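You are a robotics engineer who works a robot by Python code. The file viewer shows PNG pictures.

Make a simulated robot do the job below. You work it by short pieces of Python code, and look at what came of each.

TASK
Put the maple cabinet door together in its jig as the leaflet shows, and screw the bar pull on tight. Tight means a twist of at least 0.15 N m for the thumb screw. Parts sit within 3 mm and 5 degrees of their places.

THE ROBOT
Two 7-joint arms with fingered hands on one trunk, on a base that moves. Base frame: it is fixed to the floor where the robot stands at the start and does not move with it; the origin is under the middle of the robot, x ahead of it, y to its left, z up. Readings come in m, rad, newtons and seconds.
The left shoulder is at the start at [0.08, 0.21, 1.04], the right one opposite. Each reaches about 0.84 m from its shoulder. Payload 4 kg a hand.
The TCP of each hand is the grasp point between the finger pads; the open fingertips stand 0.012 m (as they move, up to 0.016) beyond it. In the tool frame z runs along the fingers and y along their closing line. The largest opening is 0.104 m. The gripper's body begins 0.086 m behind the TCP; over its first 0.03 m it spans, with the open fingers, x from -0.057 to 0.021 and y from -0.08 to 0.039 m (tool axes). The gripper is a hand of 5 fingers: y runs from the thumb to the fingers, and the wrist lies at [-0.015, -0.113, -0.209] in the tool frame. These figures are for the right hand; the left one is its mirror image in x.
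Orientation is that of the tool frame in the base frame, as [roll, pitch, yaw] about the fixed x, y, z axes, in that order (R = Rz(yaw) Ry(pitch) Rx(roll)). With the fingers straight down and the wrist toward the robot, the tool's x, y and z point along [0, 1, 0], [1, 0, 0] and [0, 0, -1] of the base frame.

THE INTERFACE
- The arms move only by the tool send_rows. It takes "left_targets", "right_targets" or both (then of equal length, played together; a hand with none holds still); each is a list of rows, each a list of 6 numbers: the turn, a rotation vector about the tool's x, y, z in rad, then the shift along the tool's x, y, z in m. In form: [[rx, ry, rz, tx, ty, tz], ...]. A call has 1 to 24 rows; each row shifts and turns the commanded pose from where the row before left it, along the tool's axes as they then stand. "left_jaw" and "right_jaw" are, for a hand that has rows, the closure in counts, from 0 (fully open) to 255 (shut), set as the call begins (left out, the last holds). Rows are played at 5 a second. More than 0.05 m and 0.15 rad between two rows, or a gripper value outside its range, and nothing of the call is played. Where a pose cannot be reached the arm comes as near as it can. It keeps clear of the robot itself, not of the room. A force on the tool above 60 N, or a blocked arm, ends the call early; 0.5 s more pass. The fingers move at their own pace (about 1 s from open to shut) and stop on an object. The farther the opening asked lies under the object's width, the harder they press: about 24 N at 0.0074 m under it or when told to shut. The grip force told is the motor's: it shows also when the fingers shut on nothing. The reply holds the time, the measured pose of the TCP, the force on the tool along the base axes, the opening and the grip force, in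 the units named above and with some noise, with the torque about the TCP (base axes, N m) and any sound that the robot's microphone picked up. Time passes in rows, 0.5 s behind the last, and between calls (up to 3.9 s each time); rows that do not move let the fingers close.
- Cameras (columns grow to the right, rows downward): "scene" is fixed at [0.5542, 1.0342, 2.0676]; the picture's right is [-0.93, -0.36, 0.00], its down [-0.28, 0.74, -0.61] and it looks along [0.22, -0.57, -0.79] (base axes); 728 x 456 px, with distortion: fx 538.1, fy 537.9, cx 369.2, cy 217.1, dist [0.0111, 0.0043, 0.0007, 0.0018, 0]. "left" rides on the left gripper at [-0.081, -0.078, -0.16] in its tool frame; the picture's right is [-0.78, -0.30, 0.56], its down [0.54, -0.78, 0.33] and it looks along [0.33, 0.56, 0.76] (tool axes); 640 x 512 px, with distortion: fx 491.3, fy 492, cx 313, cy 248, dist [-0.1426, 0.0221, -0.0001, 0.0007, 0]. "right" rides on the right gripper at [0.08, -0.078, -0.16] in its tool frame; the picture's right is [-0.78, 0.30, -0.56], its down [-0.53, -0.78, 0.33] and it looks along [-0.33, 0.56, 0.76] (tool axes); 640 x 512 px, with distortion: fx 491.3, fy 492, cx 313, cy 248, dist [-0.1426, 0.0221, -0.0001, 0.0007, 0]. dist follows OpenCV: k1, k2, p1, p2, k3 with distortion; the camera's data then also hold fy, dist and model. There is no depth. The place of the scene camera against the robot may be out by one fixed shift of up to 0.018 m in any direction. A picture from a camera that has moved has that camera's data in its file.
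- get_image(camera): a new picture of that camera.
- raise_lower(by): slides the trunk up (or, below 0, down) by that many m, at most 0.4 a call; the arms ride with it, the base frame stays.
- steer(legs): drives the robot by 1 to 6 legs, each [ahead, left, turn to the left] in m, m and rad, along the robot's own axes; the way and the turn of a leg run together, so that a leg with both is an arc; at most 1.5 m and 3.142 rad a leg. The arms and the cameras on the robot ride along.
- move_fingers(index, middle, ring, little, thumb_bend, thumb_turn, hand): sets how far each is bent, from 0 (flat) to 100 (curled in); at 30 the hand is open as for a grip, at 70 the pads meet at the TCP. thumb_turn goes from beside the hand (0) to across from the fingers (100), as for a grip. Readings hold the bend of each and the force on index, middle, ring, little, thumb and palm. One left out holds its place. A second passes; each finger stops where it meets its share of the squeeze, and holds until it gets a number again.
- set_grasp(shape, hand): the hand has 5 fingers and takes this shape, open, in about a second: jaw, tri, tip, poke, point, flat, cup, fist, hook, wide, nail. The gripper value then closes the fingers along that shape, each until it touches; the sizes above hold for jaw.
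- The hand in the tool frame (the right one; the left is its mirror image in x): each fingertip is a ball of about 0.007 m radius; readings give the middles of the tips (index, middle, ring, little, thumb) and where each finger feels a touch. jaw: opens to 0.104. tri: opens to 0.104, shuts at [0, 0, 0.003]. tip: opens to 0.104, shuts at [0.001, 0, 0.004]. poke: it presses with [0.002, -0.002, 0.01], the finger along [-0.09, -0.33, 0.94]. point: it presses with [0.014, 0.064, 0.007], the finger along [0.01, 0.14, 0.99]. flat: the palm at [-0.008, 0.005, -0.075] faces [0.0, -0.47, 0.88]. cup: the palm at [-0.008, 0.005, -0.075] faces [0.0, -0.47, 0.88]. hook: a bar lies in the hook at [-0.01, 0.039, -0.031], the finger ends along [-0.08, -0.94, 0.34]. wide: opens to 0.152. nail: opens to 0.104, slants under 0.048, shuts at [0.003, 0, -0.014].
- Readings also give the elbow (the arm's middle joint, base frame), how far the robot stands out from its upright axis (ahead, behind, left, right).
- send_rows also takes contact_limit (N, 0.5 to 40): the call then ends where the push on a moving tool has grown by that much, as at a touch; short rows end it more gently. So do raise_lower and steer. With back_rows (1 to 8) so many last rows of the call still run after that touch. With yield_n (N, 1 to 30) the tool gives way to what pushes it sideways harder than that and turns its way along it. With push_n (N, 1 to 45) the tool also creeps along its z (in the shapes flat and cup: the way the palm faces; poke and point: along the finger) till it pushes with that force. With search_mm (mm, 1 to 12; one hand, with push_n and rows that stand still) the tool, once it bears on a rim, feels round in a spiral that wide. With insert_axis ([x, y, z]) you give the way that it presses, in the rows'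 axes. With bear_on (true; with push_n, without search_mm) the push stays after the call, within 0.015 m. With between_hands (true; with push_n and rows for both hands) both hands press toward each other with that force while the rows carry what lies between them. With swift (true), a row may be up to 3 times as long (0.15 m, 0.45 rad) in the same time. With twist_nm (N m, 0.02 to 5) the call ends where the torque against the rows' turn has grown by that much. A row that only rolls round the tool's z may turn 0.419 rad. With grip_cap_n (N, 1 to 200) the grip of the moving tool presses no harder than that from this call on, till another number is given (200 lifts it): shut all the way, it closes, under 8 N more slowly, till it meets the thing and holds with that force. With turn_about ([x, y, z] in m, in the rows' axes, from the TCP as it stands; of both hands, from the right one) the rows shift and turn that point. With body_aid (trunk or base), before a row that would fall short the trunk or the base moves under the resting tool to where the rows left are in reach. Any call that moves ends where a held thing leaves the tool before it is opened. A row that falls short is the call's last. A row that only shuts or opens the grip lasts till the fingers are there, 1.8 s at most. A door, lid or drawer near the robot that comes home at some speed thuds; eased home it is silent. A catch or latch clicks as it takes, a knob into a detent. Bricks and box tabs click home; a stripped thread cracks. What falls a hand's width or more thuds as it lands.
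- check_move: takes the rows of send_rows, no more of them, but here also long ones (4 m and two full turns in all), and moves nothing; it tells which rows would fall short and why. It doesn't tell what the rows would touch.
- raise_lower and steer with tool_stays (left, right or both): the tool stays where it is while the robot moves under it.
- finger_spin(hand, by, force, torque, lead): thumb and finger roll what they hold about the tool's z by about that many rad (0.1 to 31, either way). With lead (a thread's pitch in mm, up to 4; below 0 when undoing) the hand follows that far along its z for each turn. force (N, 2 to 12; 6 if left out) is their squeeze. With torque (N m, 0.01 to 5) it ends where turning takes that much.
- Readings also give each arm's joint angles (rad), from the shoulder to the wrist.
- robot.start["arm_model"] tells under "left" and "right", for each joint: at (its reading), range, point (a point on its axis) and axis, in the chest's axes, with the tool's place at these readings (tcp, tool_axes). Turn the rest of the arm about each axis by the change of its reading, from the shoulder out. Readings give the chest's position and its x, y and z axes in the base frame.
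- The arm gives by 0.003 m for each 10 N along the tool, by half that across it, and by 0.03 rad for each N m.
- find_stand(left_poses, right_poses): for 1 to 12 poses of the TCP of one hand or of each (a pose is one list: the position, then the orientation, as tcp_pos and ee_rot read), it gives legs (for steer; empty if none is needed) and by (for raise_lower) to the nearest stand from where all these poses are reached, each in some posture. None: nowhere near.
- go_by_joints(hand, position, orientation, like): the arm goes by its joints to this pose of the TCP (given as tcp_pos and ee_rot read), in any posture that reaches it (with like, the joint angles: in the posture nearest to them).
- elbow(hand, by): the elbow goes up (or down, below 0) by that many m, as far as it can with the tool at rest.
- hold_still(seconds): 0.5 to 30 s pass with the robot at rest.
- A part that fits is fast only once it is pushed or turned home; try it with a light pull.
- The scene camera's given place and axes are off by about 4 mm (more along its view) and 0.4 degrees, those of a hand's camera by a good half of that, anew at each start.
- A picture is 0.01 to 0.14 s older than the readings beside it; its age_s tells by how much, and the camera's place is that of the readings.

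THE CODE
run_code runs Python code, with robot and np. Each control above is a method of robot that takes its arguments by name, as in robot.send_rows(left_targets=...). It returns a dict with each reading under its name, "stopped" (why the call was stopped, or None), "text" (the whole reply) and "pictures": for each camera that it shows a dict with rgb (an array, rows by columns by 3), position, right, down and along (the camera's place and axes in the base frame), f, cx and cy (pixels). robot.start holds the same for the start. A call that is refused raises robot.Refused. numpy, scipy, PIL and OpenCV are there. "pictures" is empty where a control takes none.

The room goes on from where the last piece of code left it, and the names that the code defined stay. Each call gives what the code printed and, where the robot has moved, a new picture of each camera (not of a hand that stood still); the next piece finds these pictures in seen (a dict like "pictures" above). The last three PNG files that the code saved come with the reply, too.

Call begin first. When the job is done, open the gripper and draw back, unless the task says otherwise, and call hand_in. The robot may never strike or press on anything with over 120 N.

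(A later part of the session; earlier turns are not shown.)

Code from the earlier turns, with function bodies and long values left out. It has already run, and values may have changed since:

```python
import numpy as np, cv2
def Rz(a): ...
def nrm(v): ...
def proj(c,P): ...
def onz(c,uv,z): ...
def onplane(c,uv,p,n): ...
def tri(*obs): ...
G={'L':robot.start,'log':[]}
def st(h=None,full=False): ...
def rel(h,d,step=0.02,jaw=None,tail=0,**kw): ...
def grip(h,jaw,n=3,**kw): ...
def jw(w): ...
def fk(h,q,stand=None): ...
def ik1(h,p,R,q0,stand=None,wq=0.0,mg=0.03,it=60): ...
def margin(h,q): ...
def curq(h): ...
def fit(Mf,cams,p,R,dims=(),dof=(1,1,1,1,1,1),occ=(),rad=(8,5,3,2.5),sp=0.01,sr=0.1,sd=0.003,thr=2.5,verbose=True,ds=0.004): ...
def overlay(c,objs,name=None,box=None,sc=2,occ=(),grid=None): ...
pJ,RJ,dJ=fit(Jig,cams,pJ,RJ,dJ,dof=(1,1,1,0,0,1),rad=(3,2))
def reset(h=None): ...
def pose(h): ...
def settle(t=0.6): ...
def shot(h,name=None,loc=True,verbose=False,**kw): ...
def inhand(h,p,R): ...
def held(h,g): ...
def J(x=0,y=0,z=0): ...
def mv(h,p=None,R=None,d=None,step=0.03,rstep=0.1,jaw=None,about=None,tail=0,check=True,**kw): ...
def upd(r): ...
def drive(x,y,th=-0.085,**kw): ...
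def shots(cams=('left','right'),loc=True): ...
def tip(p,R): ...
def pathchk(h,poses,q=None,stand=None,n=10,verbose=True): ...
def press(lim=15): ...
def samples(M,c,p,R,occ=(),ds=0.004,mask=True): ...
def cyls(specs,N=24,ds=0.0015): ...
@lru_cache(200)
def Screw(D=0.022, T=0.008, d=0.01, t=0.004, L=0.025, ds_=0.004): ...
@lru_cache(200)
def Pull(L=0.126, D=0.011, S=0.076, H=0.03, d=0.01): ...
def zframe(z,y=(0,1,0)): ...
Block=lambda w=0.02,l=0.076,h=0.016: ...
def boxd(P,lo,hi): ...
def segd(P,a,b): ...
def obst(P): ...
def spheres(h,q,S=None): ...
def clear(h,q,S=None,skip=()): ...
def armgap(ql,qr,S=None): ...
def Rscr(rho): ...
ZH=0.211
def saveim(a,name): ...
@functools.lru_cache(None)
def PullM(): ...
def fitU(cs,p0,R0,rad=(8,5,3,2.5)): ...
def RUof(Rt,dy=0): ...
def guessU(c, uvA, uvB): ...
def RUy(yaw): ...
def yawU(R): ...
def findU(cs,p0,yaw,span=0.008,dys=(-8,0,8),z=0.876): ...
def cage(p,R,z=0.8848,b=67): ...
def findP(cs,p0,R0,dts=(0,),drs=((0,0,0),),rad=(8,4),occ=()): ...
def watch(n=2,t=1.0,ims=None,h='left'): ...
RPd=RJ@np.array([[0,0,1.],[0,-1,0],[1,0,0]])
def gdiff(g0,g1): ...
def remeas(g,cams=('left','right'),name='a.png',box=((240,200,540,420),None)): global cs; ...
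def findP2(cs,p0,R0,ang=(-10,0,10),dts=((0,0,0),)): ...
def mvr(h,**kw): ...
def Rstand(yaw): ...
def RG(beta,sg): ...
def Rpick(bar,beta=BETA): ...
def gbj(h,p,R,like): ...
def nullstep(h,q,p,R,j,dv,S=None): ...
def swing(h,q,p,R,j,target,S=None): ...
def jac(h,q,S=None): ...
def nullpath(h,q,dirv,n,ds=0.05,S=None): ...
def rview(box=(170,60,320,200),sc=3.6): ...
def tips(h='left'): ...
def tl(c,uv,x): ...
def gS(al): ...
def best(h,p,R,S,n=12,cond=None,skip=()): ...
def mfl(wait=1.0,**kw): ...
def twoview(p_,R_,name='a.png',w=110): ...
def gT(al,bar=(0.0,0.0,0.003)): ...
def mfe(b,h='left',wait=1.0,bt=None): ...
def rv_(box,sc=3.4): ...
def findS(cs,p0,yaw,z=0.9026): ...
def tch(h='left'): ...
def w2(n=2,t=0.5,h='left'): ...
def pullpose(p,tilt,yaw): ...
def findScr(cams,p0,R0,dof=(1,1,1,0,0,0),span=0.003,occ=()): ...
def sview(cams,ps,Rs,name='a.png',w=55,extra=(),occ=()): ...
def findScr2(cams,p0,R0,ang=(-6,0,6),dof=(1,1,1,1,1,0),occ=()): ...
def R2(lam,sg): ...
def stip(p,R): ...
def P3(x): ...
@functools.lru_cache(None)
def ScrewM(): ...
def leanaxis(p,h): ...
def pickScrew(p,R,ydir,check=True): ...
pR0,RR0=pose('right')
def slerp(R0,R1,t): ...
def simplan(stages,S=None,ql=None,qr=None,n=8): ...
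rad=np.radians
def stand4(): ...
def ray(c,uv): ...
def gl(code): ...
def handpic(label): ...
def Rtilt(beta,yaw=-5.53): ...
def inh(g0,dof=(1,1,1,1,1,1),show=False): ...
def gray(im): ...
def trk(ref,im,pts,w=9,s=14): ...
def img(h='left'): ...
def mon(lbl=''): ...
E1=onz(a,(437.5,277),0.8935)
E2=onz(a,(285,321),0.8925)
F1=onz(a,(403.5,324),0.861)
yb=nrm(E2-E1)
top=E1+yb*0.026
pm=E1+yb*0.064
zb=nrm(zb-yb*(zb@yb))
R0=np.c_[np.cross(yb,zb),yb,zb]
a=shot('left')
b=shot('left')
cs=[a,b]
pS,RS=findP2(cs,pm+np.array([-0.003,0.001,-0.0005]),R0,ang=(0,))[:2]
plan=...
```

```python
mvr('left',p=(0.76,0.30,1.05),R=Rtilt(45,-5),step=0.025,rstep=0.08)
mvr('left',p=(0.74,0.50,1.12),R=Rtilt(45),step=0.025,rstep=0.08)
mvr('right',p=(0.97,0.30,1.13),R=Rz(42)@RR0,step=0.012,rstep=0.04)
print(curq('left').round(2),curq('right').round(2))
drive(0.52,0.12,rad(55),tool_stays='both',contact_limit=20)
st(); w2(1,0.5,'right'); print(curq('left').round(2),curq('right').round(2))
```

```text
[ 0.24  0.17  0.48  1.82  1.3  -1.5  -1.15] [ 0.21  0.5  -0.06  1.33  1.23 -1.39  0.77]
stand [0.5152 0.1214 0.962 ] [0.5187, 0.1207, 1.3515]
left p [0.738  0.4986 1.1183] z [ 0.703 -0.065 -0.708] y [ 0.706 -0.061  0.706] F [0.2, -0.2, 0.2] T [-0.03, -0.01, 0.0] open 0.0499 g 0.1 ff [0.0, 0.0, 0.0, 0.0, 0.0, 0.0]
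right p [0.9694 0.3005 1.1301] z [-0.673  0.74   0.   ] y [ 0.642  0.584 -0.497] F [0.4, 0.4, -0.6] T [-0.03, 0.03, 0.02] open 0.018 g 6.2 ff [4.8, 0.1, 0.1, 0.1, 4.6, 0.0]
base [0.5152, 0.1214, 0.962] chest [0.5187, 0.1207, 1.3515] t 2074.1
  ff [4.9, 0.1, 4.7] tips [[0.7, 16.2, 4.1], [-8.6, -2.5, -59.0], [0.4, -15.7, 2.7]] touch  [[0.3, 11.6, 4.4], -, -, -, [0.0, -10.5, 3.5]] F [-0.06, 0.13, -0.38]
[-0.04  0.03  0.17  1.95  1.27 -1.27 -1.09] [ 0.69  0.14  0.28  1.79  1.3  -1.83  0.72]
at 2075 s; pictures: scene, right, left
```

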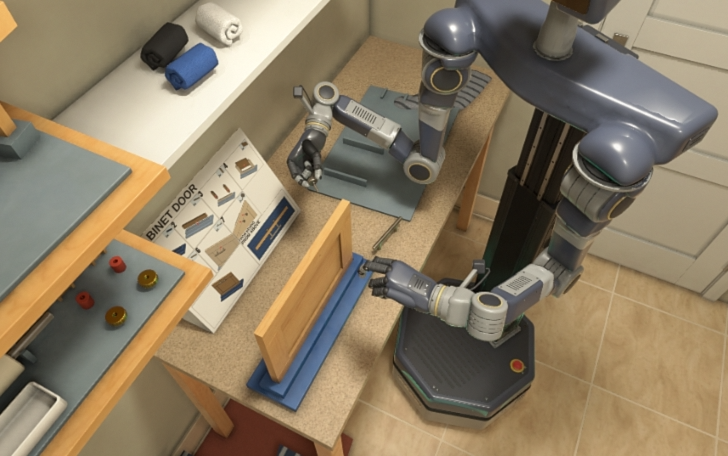

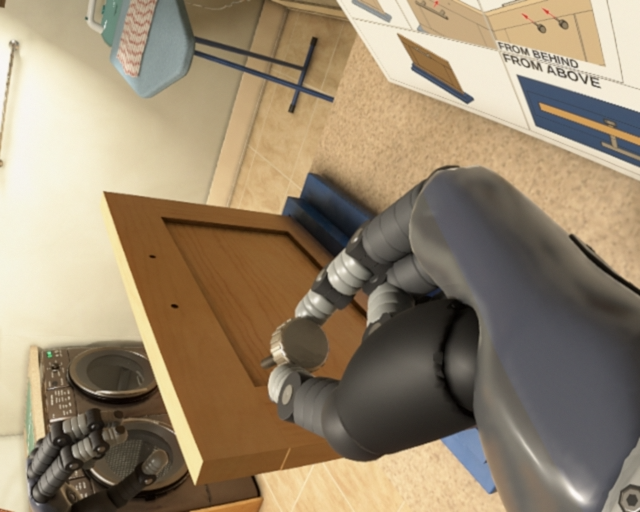

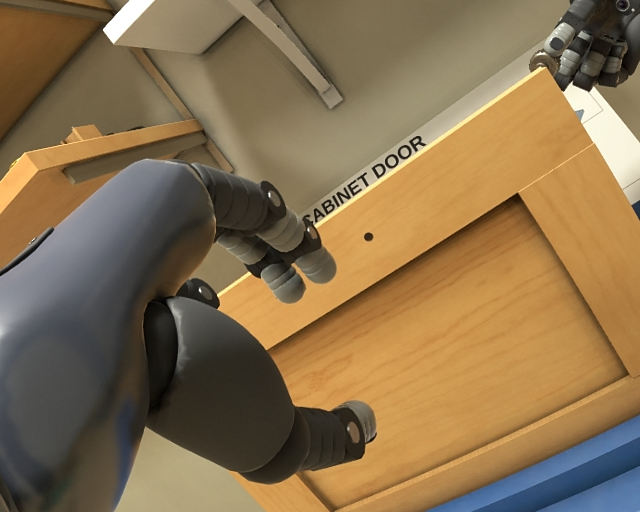

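```python
def blob(c,uv,w=14):
    u,v=int(round(uv[0])),int(round(uv[1])); g=cv2.cvtColor(c['rgb'],cv2.COLOR_RGB2GRAY).astype(float)[v-w:v+w+1,u-w:u+w+1]
    bg=np.median(g); lo=np.percentile(g,1.0); wgt=np.clip((bg-g)/(bg-lo+1e-6),0,1)
    n,lab=cv2.connectedComponents((wgt>0.5).astype(np.uint8)); 
    if n<2: return None,0
    k=lab[np.unravel_index(np.argmax(cv2.GaussianBlur(wgt,(0,0),2)),wgt.shape)]; m=cv2.dilate((lab==k).astype(np.uint8),np.ones((3,3)))>0
    wg=np.clip((wgt-0.15)/0.7,0,1)*m; Y,X=np.mgrid[-w:w+1,-w:w+1]
    return np.array([u+(wg*X).sum()/wg.sum(),v+(wg*Y).sum()/wg.sum()]),wg.sum()
def toJ(P): return (np.array(P)-pJ)@RJ
def holes(c,side,ys=(-0.038,0.038),w=14,verbose=True):
    out={}
    for y in ys:
        P=J(side*0.0095,y,ZH); uv=proj(c,P).ravel()
        if not(w<uv[0]<640-w and w<uv[1]<512-w): continue
        if c.get('mask') is not None and 0: pass
        b_,ar=blob(c,uv,w)
        if b_ is None: continue
        Q=onplane(c,b_,P,RJ[:,0]); o,d=ray(c,b_); dist=np.linalg.norm(Q-o); ca=d@np.array(c['along'])
        dia=2*np.sqrt(ar/np.pi/abs(d@RJ[:,0])*ca**3)*dist/491
        out[y]=b_
        if verbose: print(c['h'],y,'px',b_.round(1),'J',(toJ(Q)*1000).round(1),'dia %.1f'%(dia*1000),'loc',np.round(c.get('located') or 0,4))
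    return out
HV=[]
a=shot('left'); HV.append((a,holes(a,-1,ys=(-0.038,)))); b=shot('right'); HV.append((b,holes(b,1,w=10)))
upd(robot.elbow(hand='right',by=0.03)); reset('right'); print(curq('right').round(2),G['L']['right_elbow'])
mvr('right',p=J(0.085,-0.10,ZH+0.005),R=Rz(-25)@Rscr(30),step=0.012,rstep=0.04); settle(); print(curq('right').round(2),G['L']['right_elbow'],clear('right',curq('right')))
b=shot('right'); HV.append((b,holes(b,1)))
```

```text
left -0.038 px [368.1 236.4] J [ -9.5 -36.8 210.6] dia 5.8 loc 0
right -0.038 px [174.2 305.7] J [  9.5 -35.3 212. ] dia 5.1 loc [0.0006 0.0012]
right 0.038 px [152.1 256.2] J [  9.5  41.  211.8] dia 5.5 loc [0.0006 0.0012]
  >> right hand out of reach, approached as far as the arm can: row 1
[ 0.06  0.22  1.01  1.79  1.17 -1.96  0.67] [0.7575, 0.1233, 1.0568]
[ 0.09  0.45  0.68  1.47  1.04 -1.9   0.59] [0.8012, 0.1648, 1.0734] (0.072, 'leaf', 20)
right -0.038 px [215.6 331.6] J [  9.5 -37.3 211.5] dia 5.3 loc [0.0017 0.0039]
right 0.038 px [188.7 238.3] J [  9.5  38.7 211.7] dia 5.2 loc [0.0017 0.0039]
at 2079 s; pictures: scene, right
```

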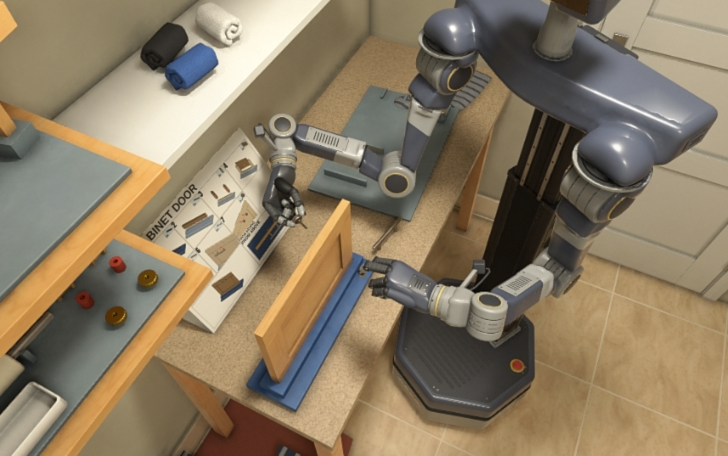

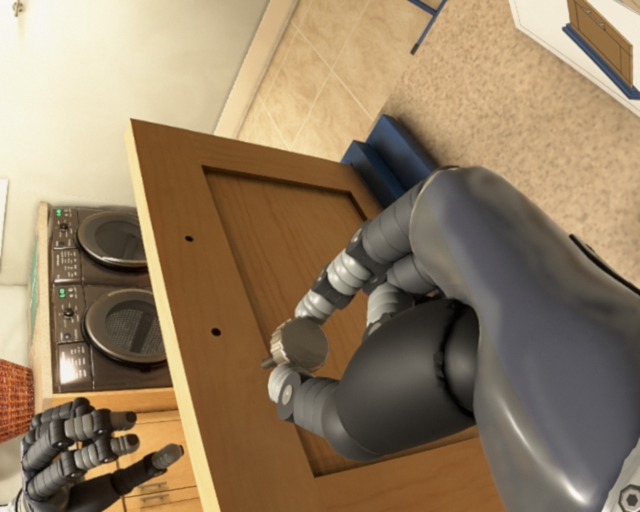

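```python
def nullswing(h,j,target,dq=0.3,run=True,S=None):
    p,R=pose(h); q=curq(h); path=[]
    n=int(np.ceil(abs(target-q[j])/dq))
    for t in np.linspace(q[j],target,n+1)[1:]:
        for k in range(30):
            q2=q.copy(); q2[j]+=np.clip(t-q[j],-0.08,0.08); q,e=ik1(h,p,R,q2,S)
            if abs(q[j]-t)<0.01: break
        path.append(q.copy()); print(q.round(2),'err %.4f mg %.2f'%(e,margin(h,q)),fk(h,q,S)[2][3].round(3),clear(h,q,S))
    if run:
        for q in path: gbj(h,p,R,q.tolist())
        settle(); print('now',curq(h).round(2),G['L'][h+'_elbow'])
    return path
nullswing('right',2,-0.85,run=False)
```

```text
[ 0.25  0.41  0.43  1.45  1.14 -1.82  0.63] err 0.0000 mg 0.18 [0.809 0.139 1.069] (0.069, 'leaf', 20)
[ 0.44  0.39  0.18  1.45  1.23 -1.75  0.66] err 0.0000 mg 0.25 [0.817 0.116 1.067] (0.069, 'leaf', 20)
[ 0.63  0.39 -0.08  1.45  1.32 -1.69  0.68] err 0.0000 mg 0.32 [0.826 0.095 1.066] (0.069, 'leaf', 20)
[ 0.81  0.4  -0.33  1.45  1.4  -1.61  0.69] err 0.0000 mg 0.39 [0.835 0.073 1.068] (0.069, 'leaf', 20)
[ 0.99  0.44 -0.59  1.45  1.49 -1.53  0.7 ] err 0.0000 mg 0.47 [0.847 0.051 1.073] (0.069, 'leaf', 20)
[ 1.15  0.5  -0.84  1.45  1.6  -1.44  0.7 ] err 0.0000 mg 0.57 [0.863 0.025 1.082] (0.069, 'leaf', 20)
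at 2079 s; pictures: none, as the robot has not moved
```

```python
p_,R_=pose('right'); nullswing('right',2,-0.95); w2(1,0.5,'right')
mvr('right',p=J(0.060,-0.05,ZH),R=Rz(-12)@Rscr(30),step=0.01,rstep=0.04); settle(); print(curq('right').round(2),G['L']['right_elbow'],clear('right',curq('right')))
b=shot('right'); HV.append((b,holes(b,1)))
```

```text
[ 0.26  0.41  0.42  1.45  1.15 -1.82  0.63] err 0.0000 mg 0.19 [0.809 0.138 1.069] (0.069, 'leaf', 20)
[ 0.46  0.39  0.15  1.45  1.24 -1.75  0.66] err 0.0000 mg 0.26 [0.818 0.114 1.066] (0.069, 'leaf', 20)
[ 0.66  0.39 -0.13  1.45  1.33 -1.67  0.68] err 0.0000 mg 0.33 [0.827 0.091 1.066] (0.069, 'leaf', 20)
[ 0.86  0.41 -0.4   1.45  1.42 -1.59  0.7 ] err 0.0000 mg 0.41 [0.838 0.068 1.069] (0.069, 'leaf', 20)
[ 1.05  0.46 -0.67  1.45  1.53 -1.5   0.7 ] err 0.0000 mg 0.50 [0.852 0.043 1.075] (0.069, 'leaf', 20)
[ 1.21  0.54 -0.94  1.45  1.65 -1.39  0.7 ] err 0.0000 mg 0.62 [0.871 0.014 1.088] (0.069, 'leaf', 20)
now [ 1.26  0.56 -1.02  1.46  1.69 -1.36  0.7 ] [0.8741, 0.0032, 1.0915]
  ff [4.9, 0.0, 4.7] tips [[0.7, 16.2, 4.1], [-8.6, -2.5, -59.0], [0.4, -15.7, 2.7]] touch  [[0.8, 11.3, 3.3], -, -, -, [-0.3, -11.7, 3.0]] F [-0.07, -0.06, -0.24]
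[ 0.94  0.74 -0.97  1.19  1.84 -1.39  0.58] [0.9314, 0.0515, 1.1213] (0.056, 'leaf', 20)
right -0.038 px [250.  362.8] J [  9.5 -37.4 210.6] dia 5.4 loc 0
right 0.038 px [223.8 232. ] J [  9.5  39.  210.9] dia 5.4 loc 0
at 2093 s; pictures: scene, right
```

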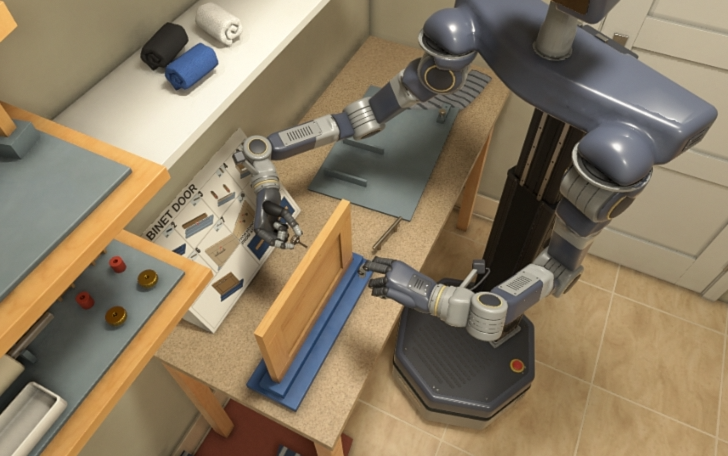

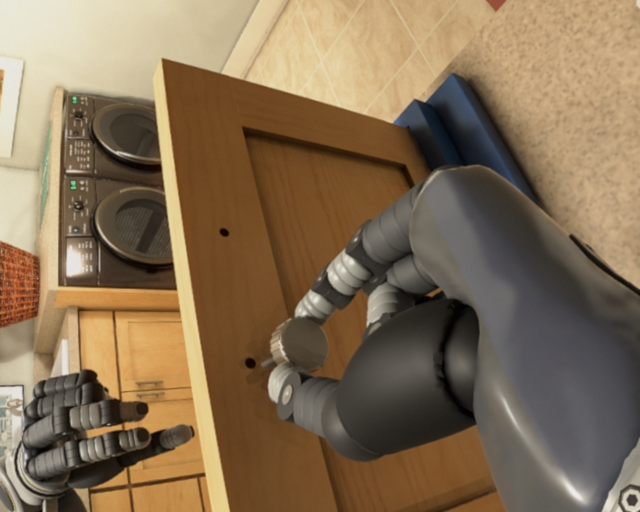

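```python
yawS=-16.3
for al in (0,15,30):
    print('=== alpha',al)
    Rp_=Rtilt(-al,yawS); tl_=90-al
    plan=[{'left':((0.76,0.33,1.08),Rtilt(30,-10))},{'left':(pS+np.array([0,0,0.10]),Rp_)},{'left':(pS,Rp_)},{'left':(pS+np.array([-0.01,0,0.08]),Rp_)},
          {'left':((0.77,0.33,1.06),Rtilt(tl_/2,-10))},{'left':(J(-0.08,0,ZH),Rtilt(tl_))},{'left':(J(-0.044,0,ZH),Rtilt(tl_))}]
    Q=simplan(plan,S=stand4()) if 0 else None
    q=curq('left'); 
    for stg in plan:
        q,e,m=pathchk('left',[stg['left']],q=q,verbose=False); print(np.round(stg['left'][0],3),'err %.4f mg %.2f'%(e,m),q.round(2),clear('left',q),'gap %.3f'%armgap(q,curq('right')))
```

```text
=== alpha 0
[0.76 0.33 1.08] err 0.0000 mg 0.37 [-0.34 -0.2  -0.18  2.2   0.65 -1.03 -0.68] (0.065, 'door', 13) gap 0.179
[0.804 0.218 0.993] err 0.0000 mg 0.39 [-0.65  0.25 -0.51  1.79  0.16 -1.36 -0.03] (0.069, 'door', 14) gap 0.087
[0.804 0.218 0.893] err 0.0000 mg 0.68 [-0.62  0.13 -0.53  1.56  0.13 -1.03 -0.11] (0.035, 'table', 13) gap 0.150
[0.794 0.218 0.973] err 0.0000 mg 0.71 [-0.62  0.18 -0.54  1.79  0.14 -1.3  -0.06] (0.073, 'door', 14) gap 0.104
[0.77 0.33 1.06] err 0.0000 mg 0.51 [-0.4  -0.35 -0.06  2.02  1.21 -0.72 -1.25] (0.069, 'door', 13) gap 0.182
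[0.805 0.523 1.116] err 0.0000 mg 0.60 [-0.49  0.18  0.52  1.17  2.25 -1.33 -2.08] (0.085, 'door', 13) gap 0.183
[0.841 0.52  1.116] err 0.0000 mg 0.57 [-0.87  0.37  1.09  1.09  1.97 -1.43 -2.06] (0.049, 'door', 13) gap 0.149
=== alpha 15
[0.76 0.33 1.08] err 0.0000 mg 0.37 [-0.34 -0.2  -0.18  2.2   0.65 -1.03 -0.68] (0.065, 'door', 13) gap 0.179
[0.804 0.218 0.993] err 0.0000 mg 0.38 [-0.66  0.5  -0.62  1.6   0.27 -1.62  0.1 ] (0.07, 'door', 14) gap 0.041
[0.804 0.218 0.893] err 0.0000 mg 0.43 [-0.54  0.4  -0.8   1.4   0.25 -1.3   0.09] (0.028, 'table', 13) gap 0.103
[0.794 0.218 0.973] err 0.0000 mg 0.47 [-0.46  0.52 -0.91  1.61  0.35 -1.54  0.19] (0.072, 'door', 14) gap 0.059
[0.77 0.33 1.06] err 0.0000 mg 0.47 [ 0.14 -0.35 -0.51  2.09  0.89 -0.95 -1.09] (0.062, 'door', 13) gap 0.176
[0.805 0.523 1.116] err 0.0000 mg 0.52 [ 0.28  0.12 -0.34  1.42  2.07 -1.07 -1.84] (0.077, 'door', 13) gap 0.178
[0.841 0.52  1.116] err 0.0000 mg 0.79 [-0.52  0.2   0.51  1.35  1.94 -1.09 -1.84] (0.042, 'door', 13) gap 0.145
=== alpha 30
[0.76 0.33 1.08] err 0.0000 mg 0.37 [-0.34 -0.2  -0.18  2.2   0.65 -1.03 -0.68] (0.065, 'door', 13) gap 0.179
[0.804 0.218 0.993] err 0.0000 mg 0.30 [-0.46  1.02 -1.31  1.34  0.92 -1.55  0.45] (0.07, 'door', 18) gap 0.009
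[0.804 0.218 0.893] err 0.0000 mg 0.56 [-0.48  0.98 -1.55  1.15  0.96 -1.25  0.45] (0.017, 'table', 13) gap 0.061
[0.794 0.218 0.973] err 0.0000 mg 0.58 [-0.42  1.09 -1.5   1.36  1.02 -1.43  0.53] (0.072, 'door', 14) gap 0.024
[0.77 0.33 1.06] err 0.0000 mg 0.44 [ 0.99  0.74 -2.09  2.12  0.31 -0.53  0.34] (0.055, 'door', 13) gap 0.170
[0.805 0.523 1.116] err 0.0000 mg 0.47 [ 1.03  0.91 -1.87  1.61  0.13  0.45  0.73] (0.068, 'door', 13) gap 0.171
[0.841 0.52  1.116] err 0.0000 mg 0.73 [ 0.91  0.78 -1.7   1.54 -0.18  0.4   0.96] (0.033, 'door', 13) gap 0.138
at 2093 s; pictures: none, as the robot has not moved
```

```python
grip('left',jw(0.036),2)
mvr('left',p=J(-0.13,-0.0,ZH),R=Rtilt(65),step=0.02,rstep=0.06); settle(); print(curq('left').round(2))
a=shot('left'); HV.append((a,holes(a,-1,ys=(-0.038,))))
mvr('left',p=J(-0.09,0.0,ZH),R=Rtilt(90),step=0.02,rstep=0.06); settle(); print(curq('left').round(2),clear('left',curq('left')))
a=shot('left'); HV.append((a,holes(a,-1,ys=(-0.038,))))
mvr('left',p=J(-0.0435,0.0,0.211),R=Rtilt(90),step=0.01,rstep=0.06); settle(); print(curq('left').round(2),clear('left',curq('left')))
a=shot('left'); HV.append((a,holes(a,-1,ys=(-0.038,))))
overlay(a,[(PullM(),J(-0.0415,0,0.211),RPd)],name='a.png',box=(180,180,560,480),sc=3)
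```

```text
[-0.03  0.04  0.19  1.64  1.75 -1.2  -1.54]
left -0.038 px [445.9 273.7] J [ -9.5 -36.2 211.1] dia 4.7 loc 0
[-0.16  0.13  0.13  1.21  2.33 -1.29 -2.1 ] (0.094, 'door', 13)
left -0.038 px [464.9 333.5] J [ -9.5 -36.8 211.8] dia 5.6 loc 0
[-0.24  0.23  0.1   1.1   2.39 -1.23 -2.19] (0.047, 'door', 13)
left -0.038 px [433.6 312.5] J [ -9.5 -37.2 212.4] dia 5.7 loc 0
at 2102 s; pictures: scene, left, a.png
```

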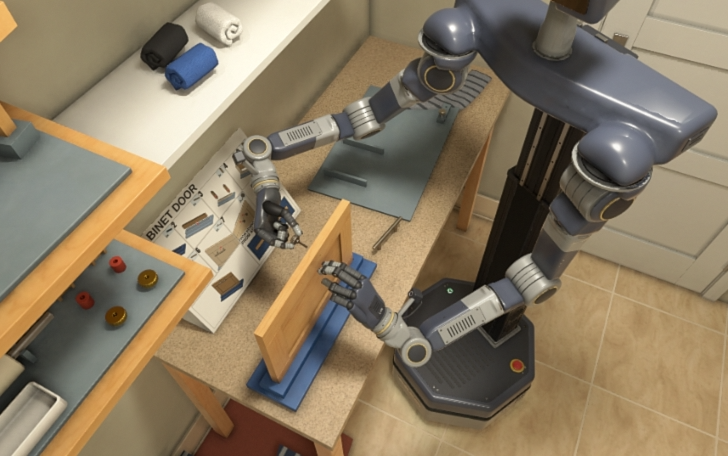

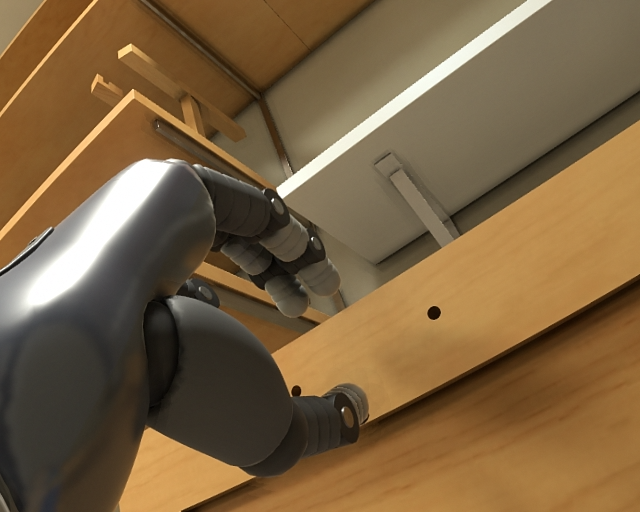

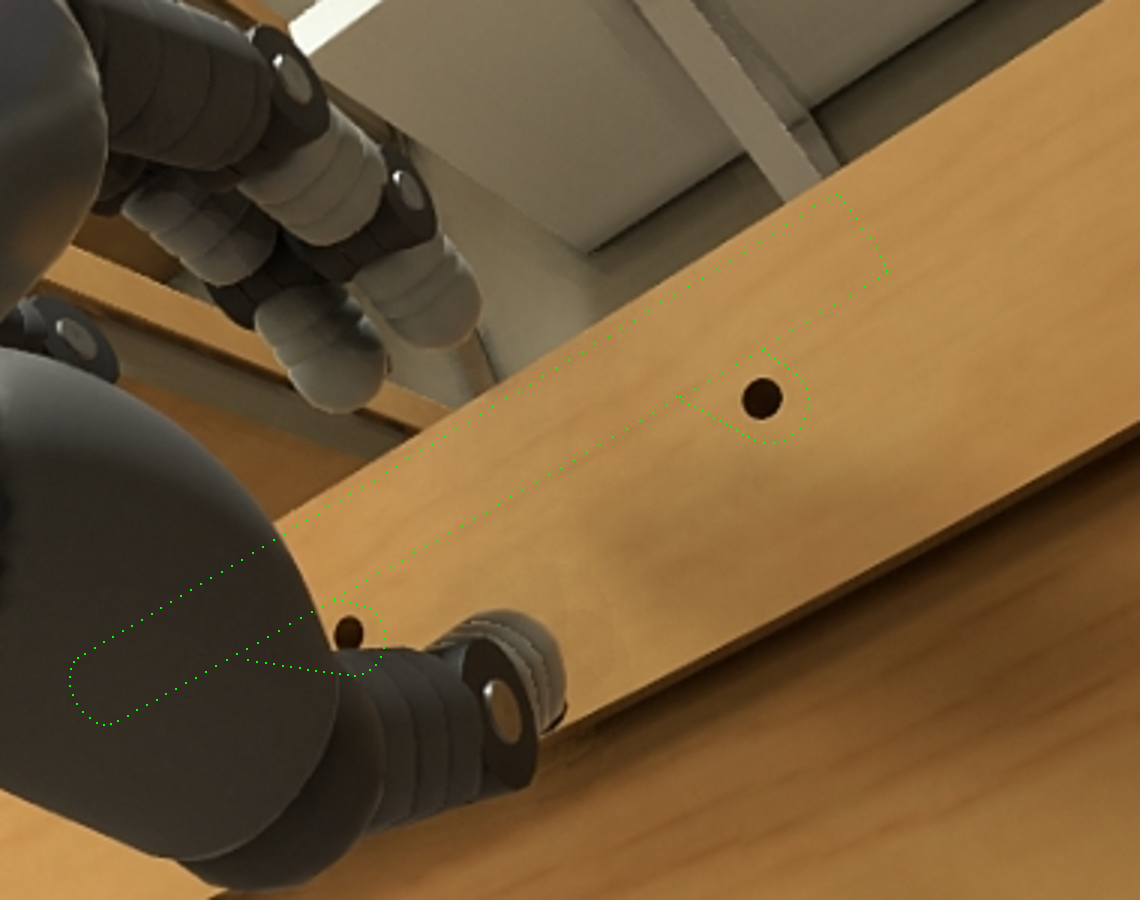

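```python
for h in ('left','right'):
    for y in (-0.038,0.038):
        obs=[(c,hh[y]) for c,hh in HV if c['h']==h and y in hh]
        if len(obs)>1: P,r=tri(*obs); print(h,y,(toJ(P)*1000).round(1),(r*1000).round(1))
aDoor=a
mvr('left',p=J(-0.10,0.0,0.211),R=Rtilt(85),step=0.02,rstep=0.06)
mvr('left',p=(0.765,0.33,1.06),R=Rtilt(45,-10),step=0.02,rstep=0.06)
Rp_=Rtilt(0,yawS)
mvr('left',p=pS+np.array([-0.01,0,0.075]),R=Rp_,step=0.02,rstep=0.06); print(curq('left').round(2),armgap(curq('left'),curq('right')))
mvr('left',p=pS+np.array([0,0,0.03]),R=Rp_,step=0.01); settle()
a=shot('left'); cs=[a]
out=fit(PullM,[a],pS,RS,dof=(1,1,0,0,0,1),rad=(6,4,2.5),verbose=False); p_,R_=out[0],out[1]; print(p_,R_[:,1]); print(inhand('left',p_,R_))
overlay(a,[(PullM(),p_,R_)],name='a.png',box=(180,180,560,480),sc=3)
```

```text
left -0.038 [-12.1 -37.3 211.2] [0.2 0.7 0.1 0.5]
right -0.038 [ 11.7 -38.4 212.6] [0.7 0.4 0.7]
right 0.038 [ 11.6  37.1 212.7] [0.4 0.4 0.6]
[-0.56  0.18 -0.62  1.78  0.14 -1.27 -0.04] 0.10724161447104233
[0.8041 0.2184 0.8925] [ 0.2837  0.9589 -0.0003]
(array([-0.0003, -0.0012,  0.0299]), array([[ 0.0023,  1.    , -0.0001],
       [-1.    ,  0.0023, -0.0033],
       [-0.0033,  0.0001,  1.    ]]))
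at 2111 s; pictures: scene, left, a.png
```

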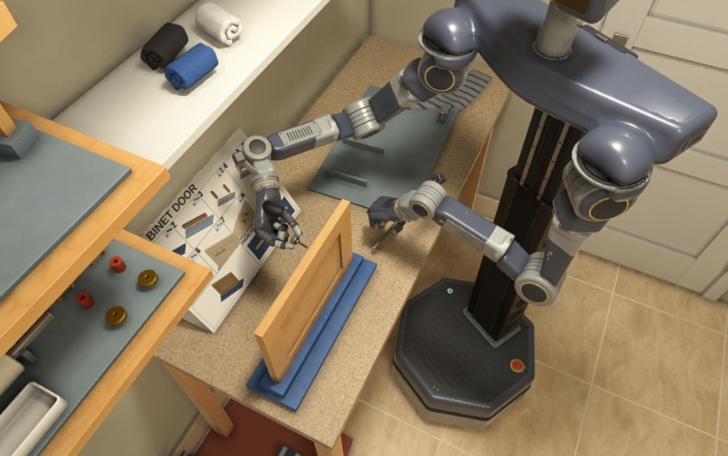

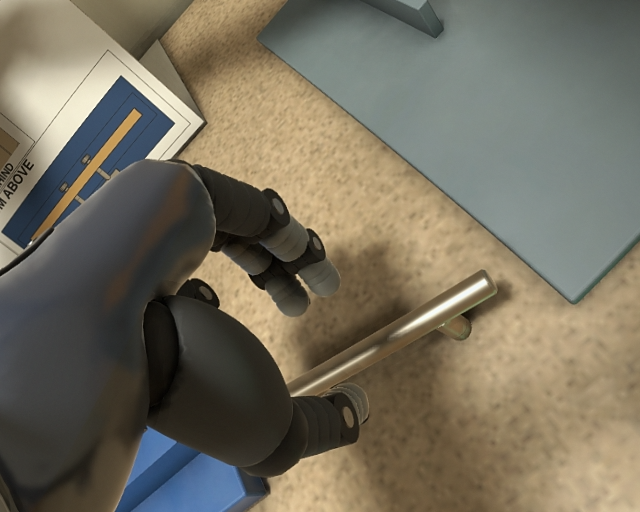

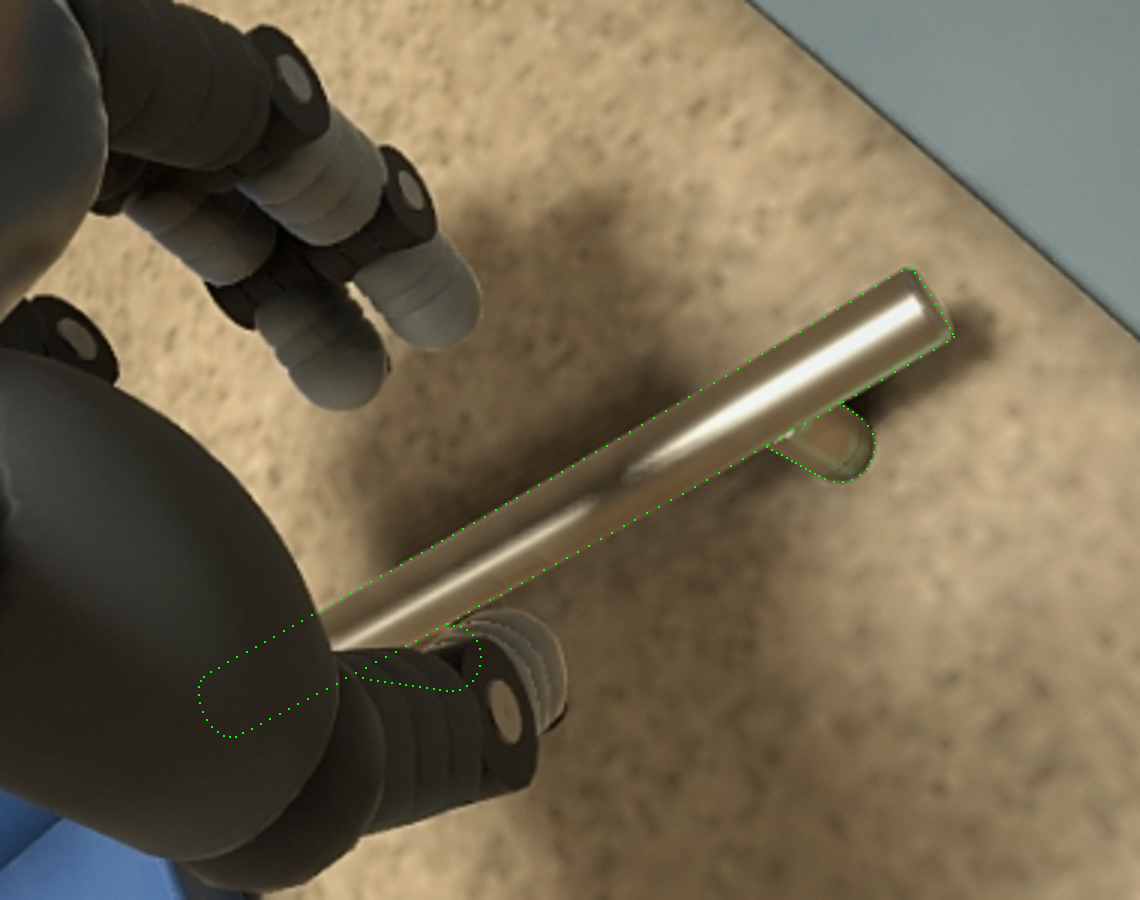

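```python
pS,RS=p_,R_
def avgt(n=6,h='left'):
    T=[];F=[];P=[]
    for i in range(n):
        upd(robot.hold_still(seconds=0.5)); L=G['L']; t=L[h+'_touch']
        T.append([[np.nan]*3 if (t[k] is None or len(t[k])!=3) else t[k] for k in (0,1,4)]); F.append(L[h+'_mean force']); P.append(tips(h)[[0,1,4]])
    T=np.array(T,float)*1000; T=np.nanmean(T,0); P=np.mean(P,0)
    print('touch',T.round(1).tolist(),'tips',P.round(1).tolist(),'dz',(T-P)[:,2].round(1),'ff',[L[h+'_finger forces'][i] for i in (0,1,4)],'F',np.mean(F,0).round(2))
print(G['L']['left_touch'])
mvr('left',p=pS-Rp_[:,2]*0.003+Rp_[:,1]*0.0002,R=Rp_,step=0.004); settle()
grip('left',jw(0.018),3); settle(); print(inhand('left',pS,RS)[0],tips('left')[[0,1,4]])
grip('left',255,4,grip_cap_n=6); w2(2); print(G['L']['left_touch'])
```

```text
Traceback (most recent call last):
  File "code319", line 9, in <module>
    print(G['L']['left_touch'])
          ~~~~~~^^^^^^^^^^^^^^
KeyError: 'left_touch'
at 2111 s; pictures: none, as the robot has not moved
```

```python
import ast,re
def tchs(h='left'):
    s=tch(h).strip()
    if not s.startswith('['): return np.full((5,3),np.nan)
    s=re.sub(r'-(?=\s*[,\]])','None',s)
    v=ast.literal_eval(s); return np.array([[np.nan]*3 if x is None else x for x in v][:5],float)
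def avgt(n=6,h='left',idx=(0,1,4)):
    T=[];F=[];P=[]
    for i in range(n):
        upd(robot.hold_still(seconds=0.5)); L=G['L']
        T.append(tchs(h)[list(idx)]); F.append(L[h+'_mean force']); P.append(tips(h)[list(idx)])
    T=np.nanmean(np.array(T,float),0); P=np.mean(P,0)
    print('touch',T.round(1).tolist(),'tips',P.round(1).tolist(),'dz',(T-P)[:,2].round(1),'ff',[L[h+'_finger forces'][i] for i in idx],'F',np.mean(F,0).round(2))
mvr('left',p=pS-Rp_[:,2]*0.003+Rp_[:,1]*0.0002,R=Rp_,step=0.004); settle()
grip('left',jw(0.018),3); settle(); print(inhand('left',pS,RS)[0],tips('left')[[0,1,4]])
grip('left',255,4,grip_cap_n=6); w2(1); avgt(5)
```

```text
[ 0.0001 -0.0006  0.0031] [[ -8.7  15.5   4.5]
 [ 10.3  16.2   3.9]
 [  0.1 -17.1   2.6]]
  ff [3.4, 2.8, 6.3] tips [[-8.7, 9.6, 4.6], [8.8, 11.1, 4.0], [-0.3, -11.1, 3.8]] touch  [[-9.0, 4.2, 4.3], [9.4, 5.8, 3.1], -, -, [0.0, -6.3, 3.2]] F [-0.33, 0.44, 0.02]
touch [[-8.8, 4.9, 3.9], [8.9, 5.9, 3.8], [-0.2, -6.1, 2.8]] tips [[-8.7, 9.6, 4.6], [8.8, 11.1, 4.0], [-0.3, -11.1, 3.8]] dz [-0.7 -0.2 -1. ] ff [3.6, 2.7, 6.3] F [ 0.11 -0.07 -0.14]
at 2120 s; pictures: scene, left
```

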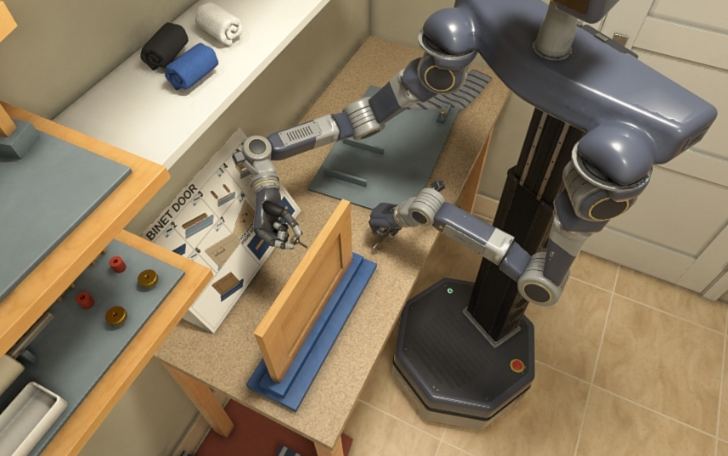

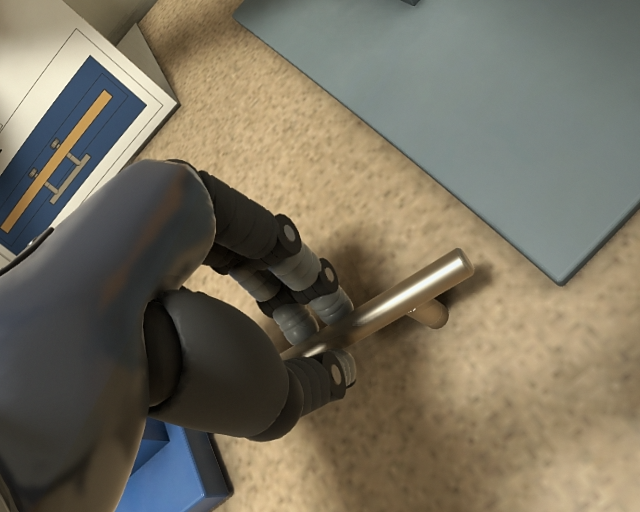

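```python
ref=img(); PTS=[(458,259),(400,293),(432,314),(343,366),(340,300)]
grip('left',255,3,grip_cap_n=8.5); grip('left',255,3,grip_cap_n=11); mon('11 N')
rel('left',(0,0,0.006),step=0.0015); settle(); mon('lift'); avgt(4)
mvr('left',p=pS+np.array([-0.002,0,0.02]),R=Rtilt(35,-14),step=0.004,rstep=0.03); settle(); mon('tilt 35'); avgt(4)
print(clear('left',curq('left')),curq('left').round(2))
```

```text
11 N t 2122 [(0.1, -0.2, 1.0), (2.9, -2.0, 1.0), (1.3, 0.9, 0.98), (-0.3, 0.4, 0.98), (-0.5, 1.1, 0.98)] [5.8, 4.6, 10.2] 11.3
lift t 2123 [(0.1, -0.1, 1.0), (3.0, -2.0, 1.0), (7.6, 3.6, 0.92), (-0.3, 0.4, 0.99), (-0.1, 0.8, 0.94)] [5.7, 4.6, 10.2] 11.1
touch [[-7.6, 5.2, 4.1], [8.0, 6.0, 3.9], [0.2, -5.2, 3.1]] tips [[-8.2, 9.9, 3.2], [8.2, 11.3, 4.1], [-0.3, -11.1, 3.8]] dz [ 0.9 -0.2 -0.7] ff [5.7, 4.7, 10.1] F [-0.07 -0.08 -1.36]
tilt 35 t 2131 [(-1.9, -3.6, 0.89), (14.0, -13.0, 0.88), (-14.0, 14.0, 0.69), (-0.1, 0.8, 0.98), (-6.8, 4.2, 0.67)] [5.7, 4.1, 10.5] 10.8
touch [[-8.2, 4.8, 4.1], [9.0, 4.6, 3.3], [0.2, -5.6, 3.1]] tips [[-8.2, 9.9, 3.2], [9.0, 10.0, 4.4], [-0.3, -11.1, 3.8]] dz [ 0.9 -1.1 -0.7] ff [5.4, 4.1, 9.9] F [ 0.1  -0.08 -0.93]
(0.045, 'table', 15) [-0.8  -0.24 -0.2   1.59  1.05 -0.22 -1.16]
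at 2133 s; pictures: scene, left
```

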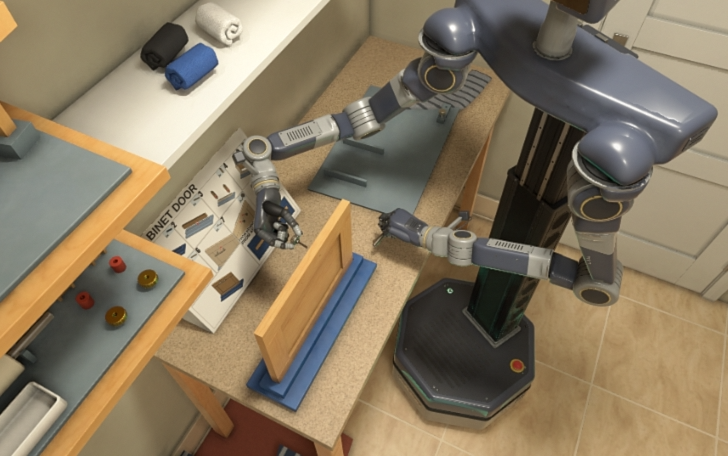

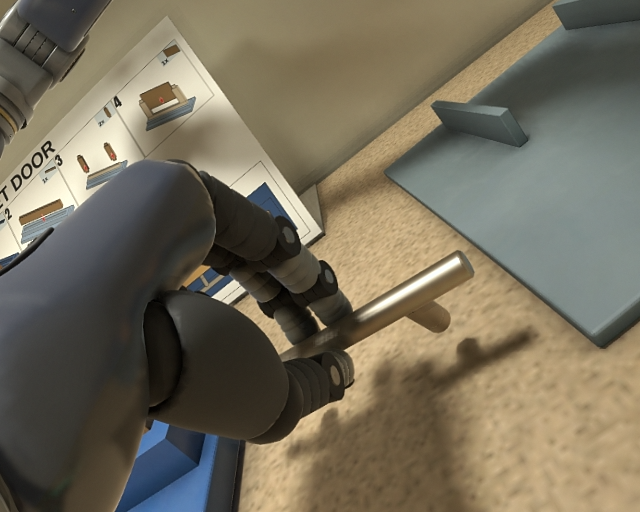

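```python
way=[((0.795,0.222,0.99),Rtilt(28,-12)),((0.785,0.33,1.07),Rtilt(38,-8)),(J(-0.095,-0.04,0.215),Rtilt(62)),(J(-0.085,0.0,0.225),Rtilt(90))]
q=curq('left')
for p_,R_ in way:
    q0=q.copy(); q,e,m=pathchk('left',[(p_,R_)],q=q,verbose=False); print(np.round(p_,3),'err %.4f mg %.2f'%(e,m),q.round(2),clear('left',q),'gap %.3f'%armgap(q,curq('right')))
for p_,R_ in way[:2]:
    mvr('left',p=p_,R=R_,step=0.006,rstep=0.025); w2(1); print(curq('left').round(2))
```

```text
[0.795 0.222 0.99 ] err 0.0000 mg 0.66 [-0.4  -0.26 -0.56  1.91  0.26 -0.6  -0.43] (0.078, 'door', 14) gap 0.140
[0.785 0.33  1.07 ] err 0.0000 mg 0.48 [-0.38 -0.25 -0.17  2.09  0.8  -0.77 -0.84] (0.048, 'door', 13) gap 0.164
[0.786 0.485 1.12 ] err 0.0000 mg 0.50 [-0.19 -0.02  0.16  1.74  1.67 -1.02 -1.49] (0.085, 'door', 13) gap 0.180
[0.8   0.524 1.13 ] err 0.0000 mg 0.64 [-0.6   0.17  0.66  1.24  2.22 -1.32 -2.03] (0.09, 'door', 13) gap 0.190
  ff [5.2, 5.0, 10.8] tips [[-8.7, 9.1, 3.0], [9.3, 10.0, 3.6], [-0.3, -11.1, 3.8]] touch  [[-9.3, 4.8, 3.6], [9.5, 5.0, 3.7], -, -, [0.0, -6.3, 3.6]] F [0.23, -0.15, -1.09]
[-0.4  -0.26 -0.56  1.92  0.24 -0.61 -0.42]
  ff [5.3, 4.4, 10.5] tips [[-9.0, 10.0, 4.5], [9.3, 10.0, 3.6], [-0.3, -11.1, 3.8]] touch  [[-8.7, 5.8, 4.2], [9.6, 4.6, 3.7], -, -, [0.5, -6.1, 3.9]] F [-0.25, -0.21, -1.16]
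[-0.38 -0.26 -0.19  2.1   0.76 -0.77 -0.81]
at 2142 s; pictures: scene, left
```

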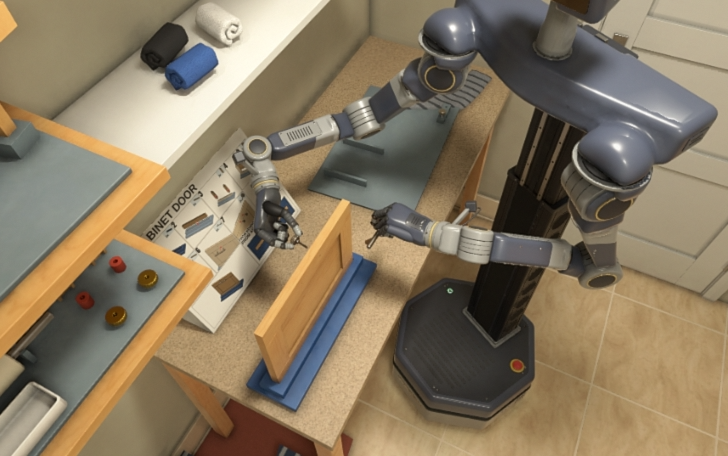

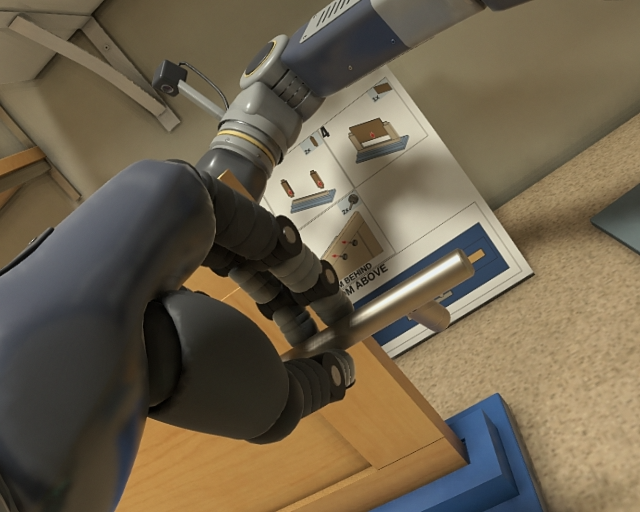

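```python
for p_,R_ in [way[2],(J(-0.075,0.0,0.245),Rtilt(90))]:
    mvr('left',p=p_,R=R_,step=0.006,rstep=0.025); w2(1); print(curq('left').round(2))
settle(); cs=shots(('left','right'))
gP=(np.array([0.0,-0.0004,0.0032]),np.array([[0,1,0],[-1,0,0],[0,0,1.]]))
p_,R_=held('left',gP); twoview(p_,R_,w=130)
```

```text
ff [5.6, 4.3, 10.9] tips [[-7.8, 9.0, 3.9], [9.3, 10.0, 3.6], [-0.3, -11.1, 3.8]] touch  [[-8.2, 5.0, 4.2], [9.3, 5.0, 4.1], -, -, [-0.2, -6.0, 2.0]] F [-0.29, 0.21, -1.0]
[-0.16 -0.02  0.14  1.75  1.66 -1.02 -1.48]
  ff [5.6, 4.3, 11.1] tips [[-8.8, 9.6, 3.7], [9.3, 10.0, 3.6], [0.9, -12.0, 2.6]] touch  [[-7.8, 4.4, 3.0], [8.8, 4.4, 3.5], -, -, [0.2, -7.2, 2.3]] F [0.09, 0.4, -1.34]
[-0.21  0.15  0.14  1.31  2.32 -1.19 -2.04]
at 2154 s; pictures: scene, left, a.png
```

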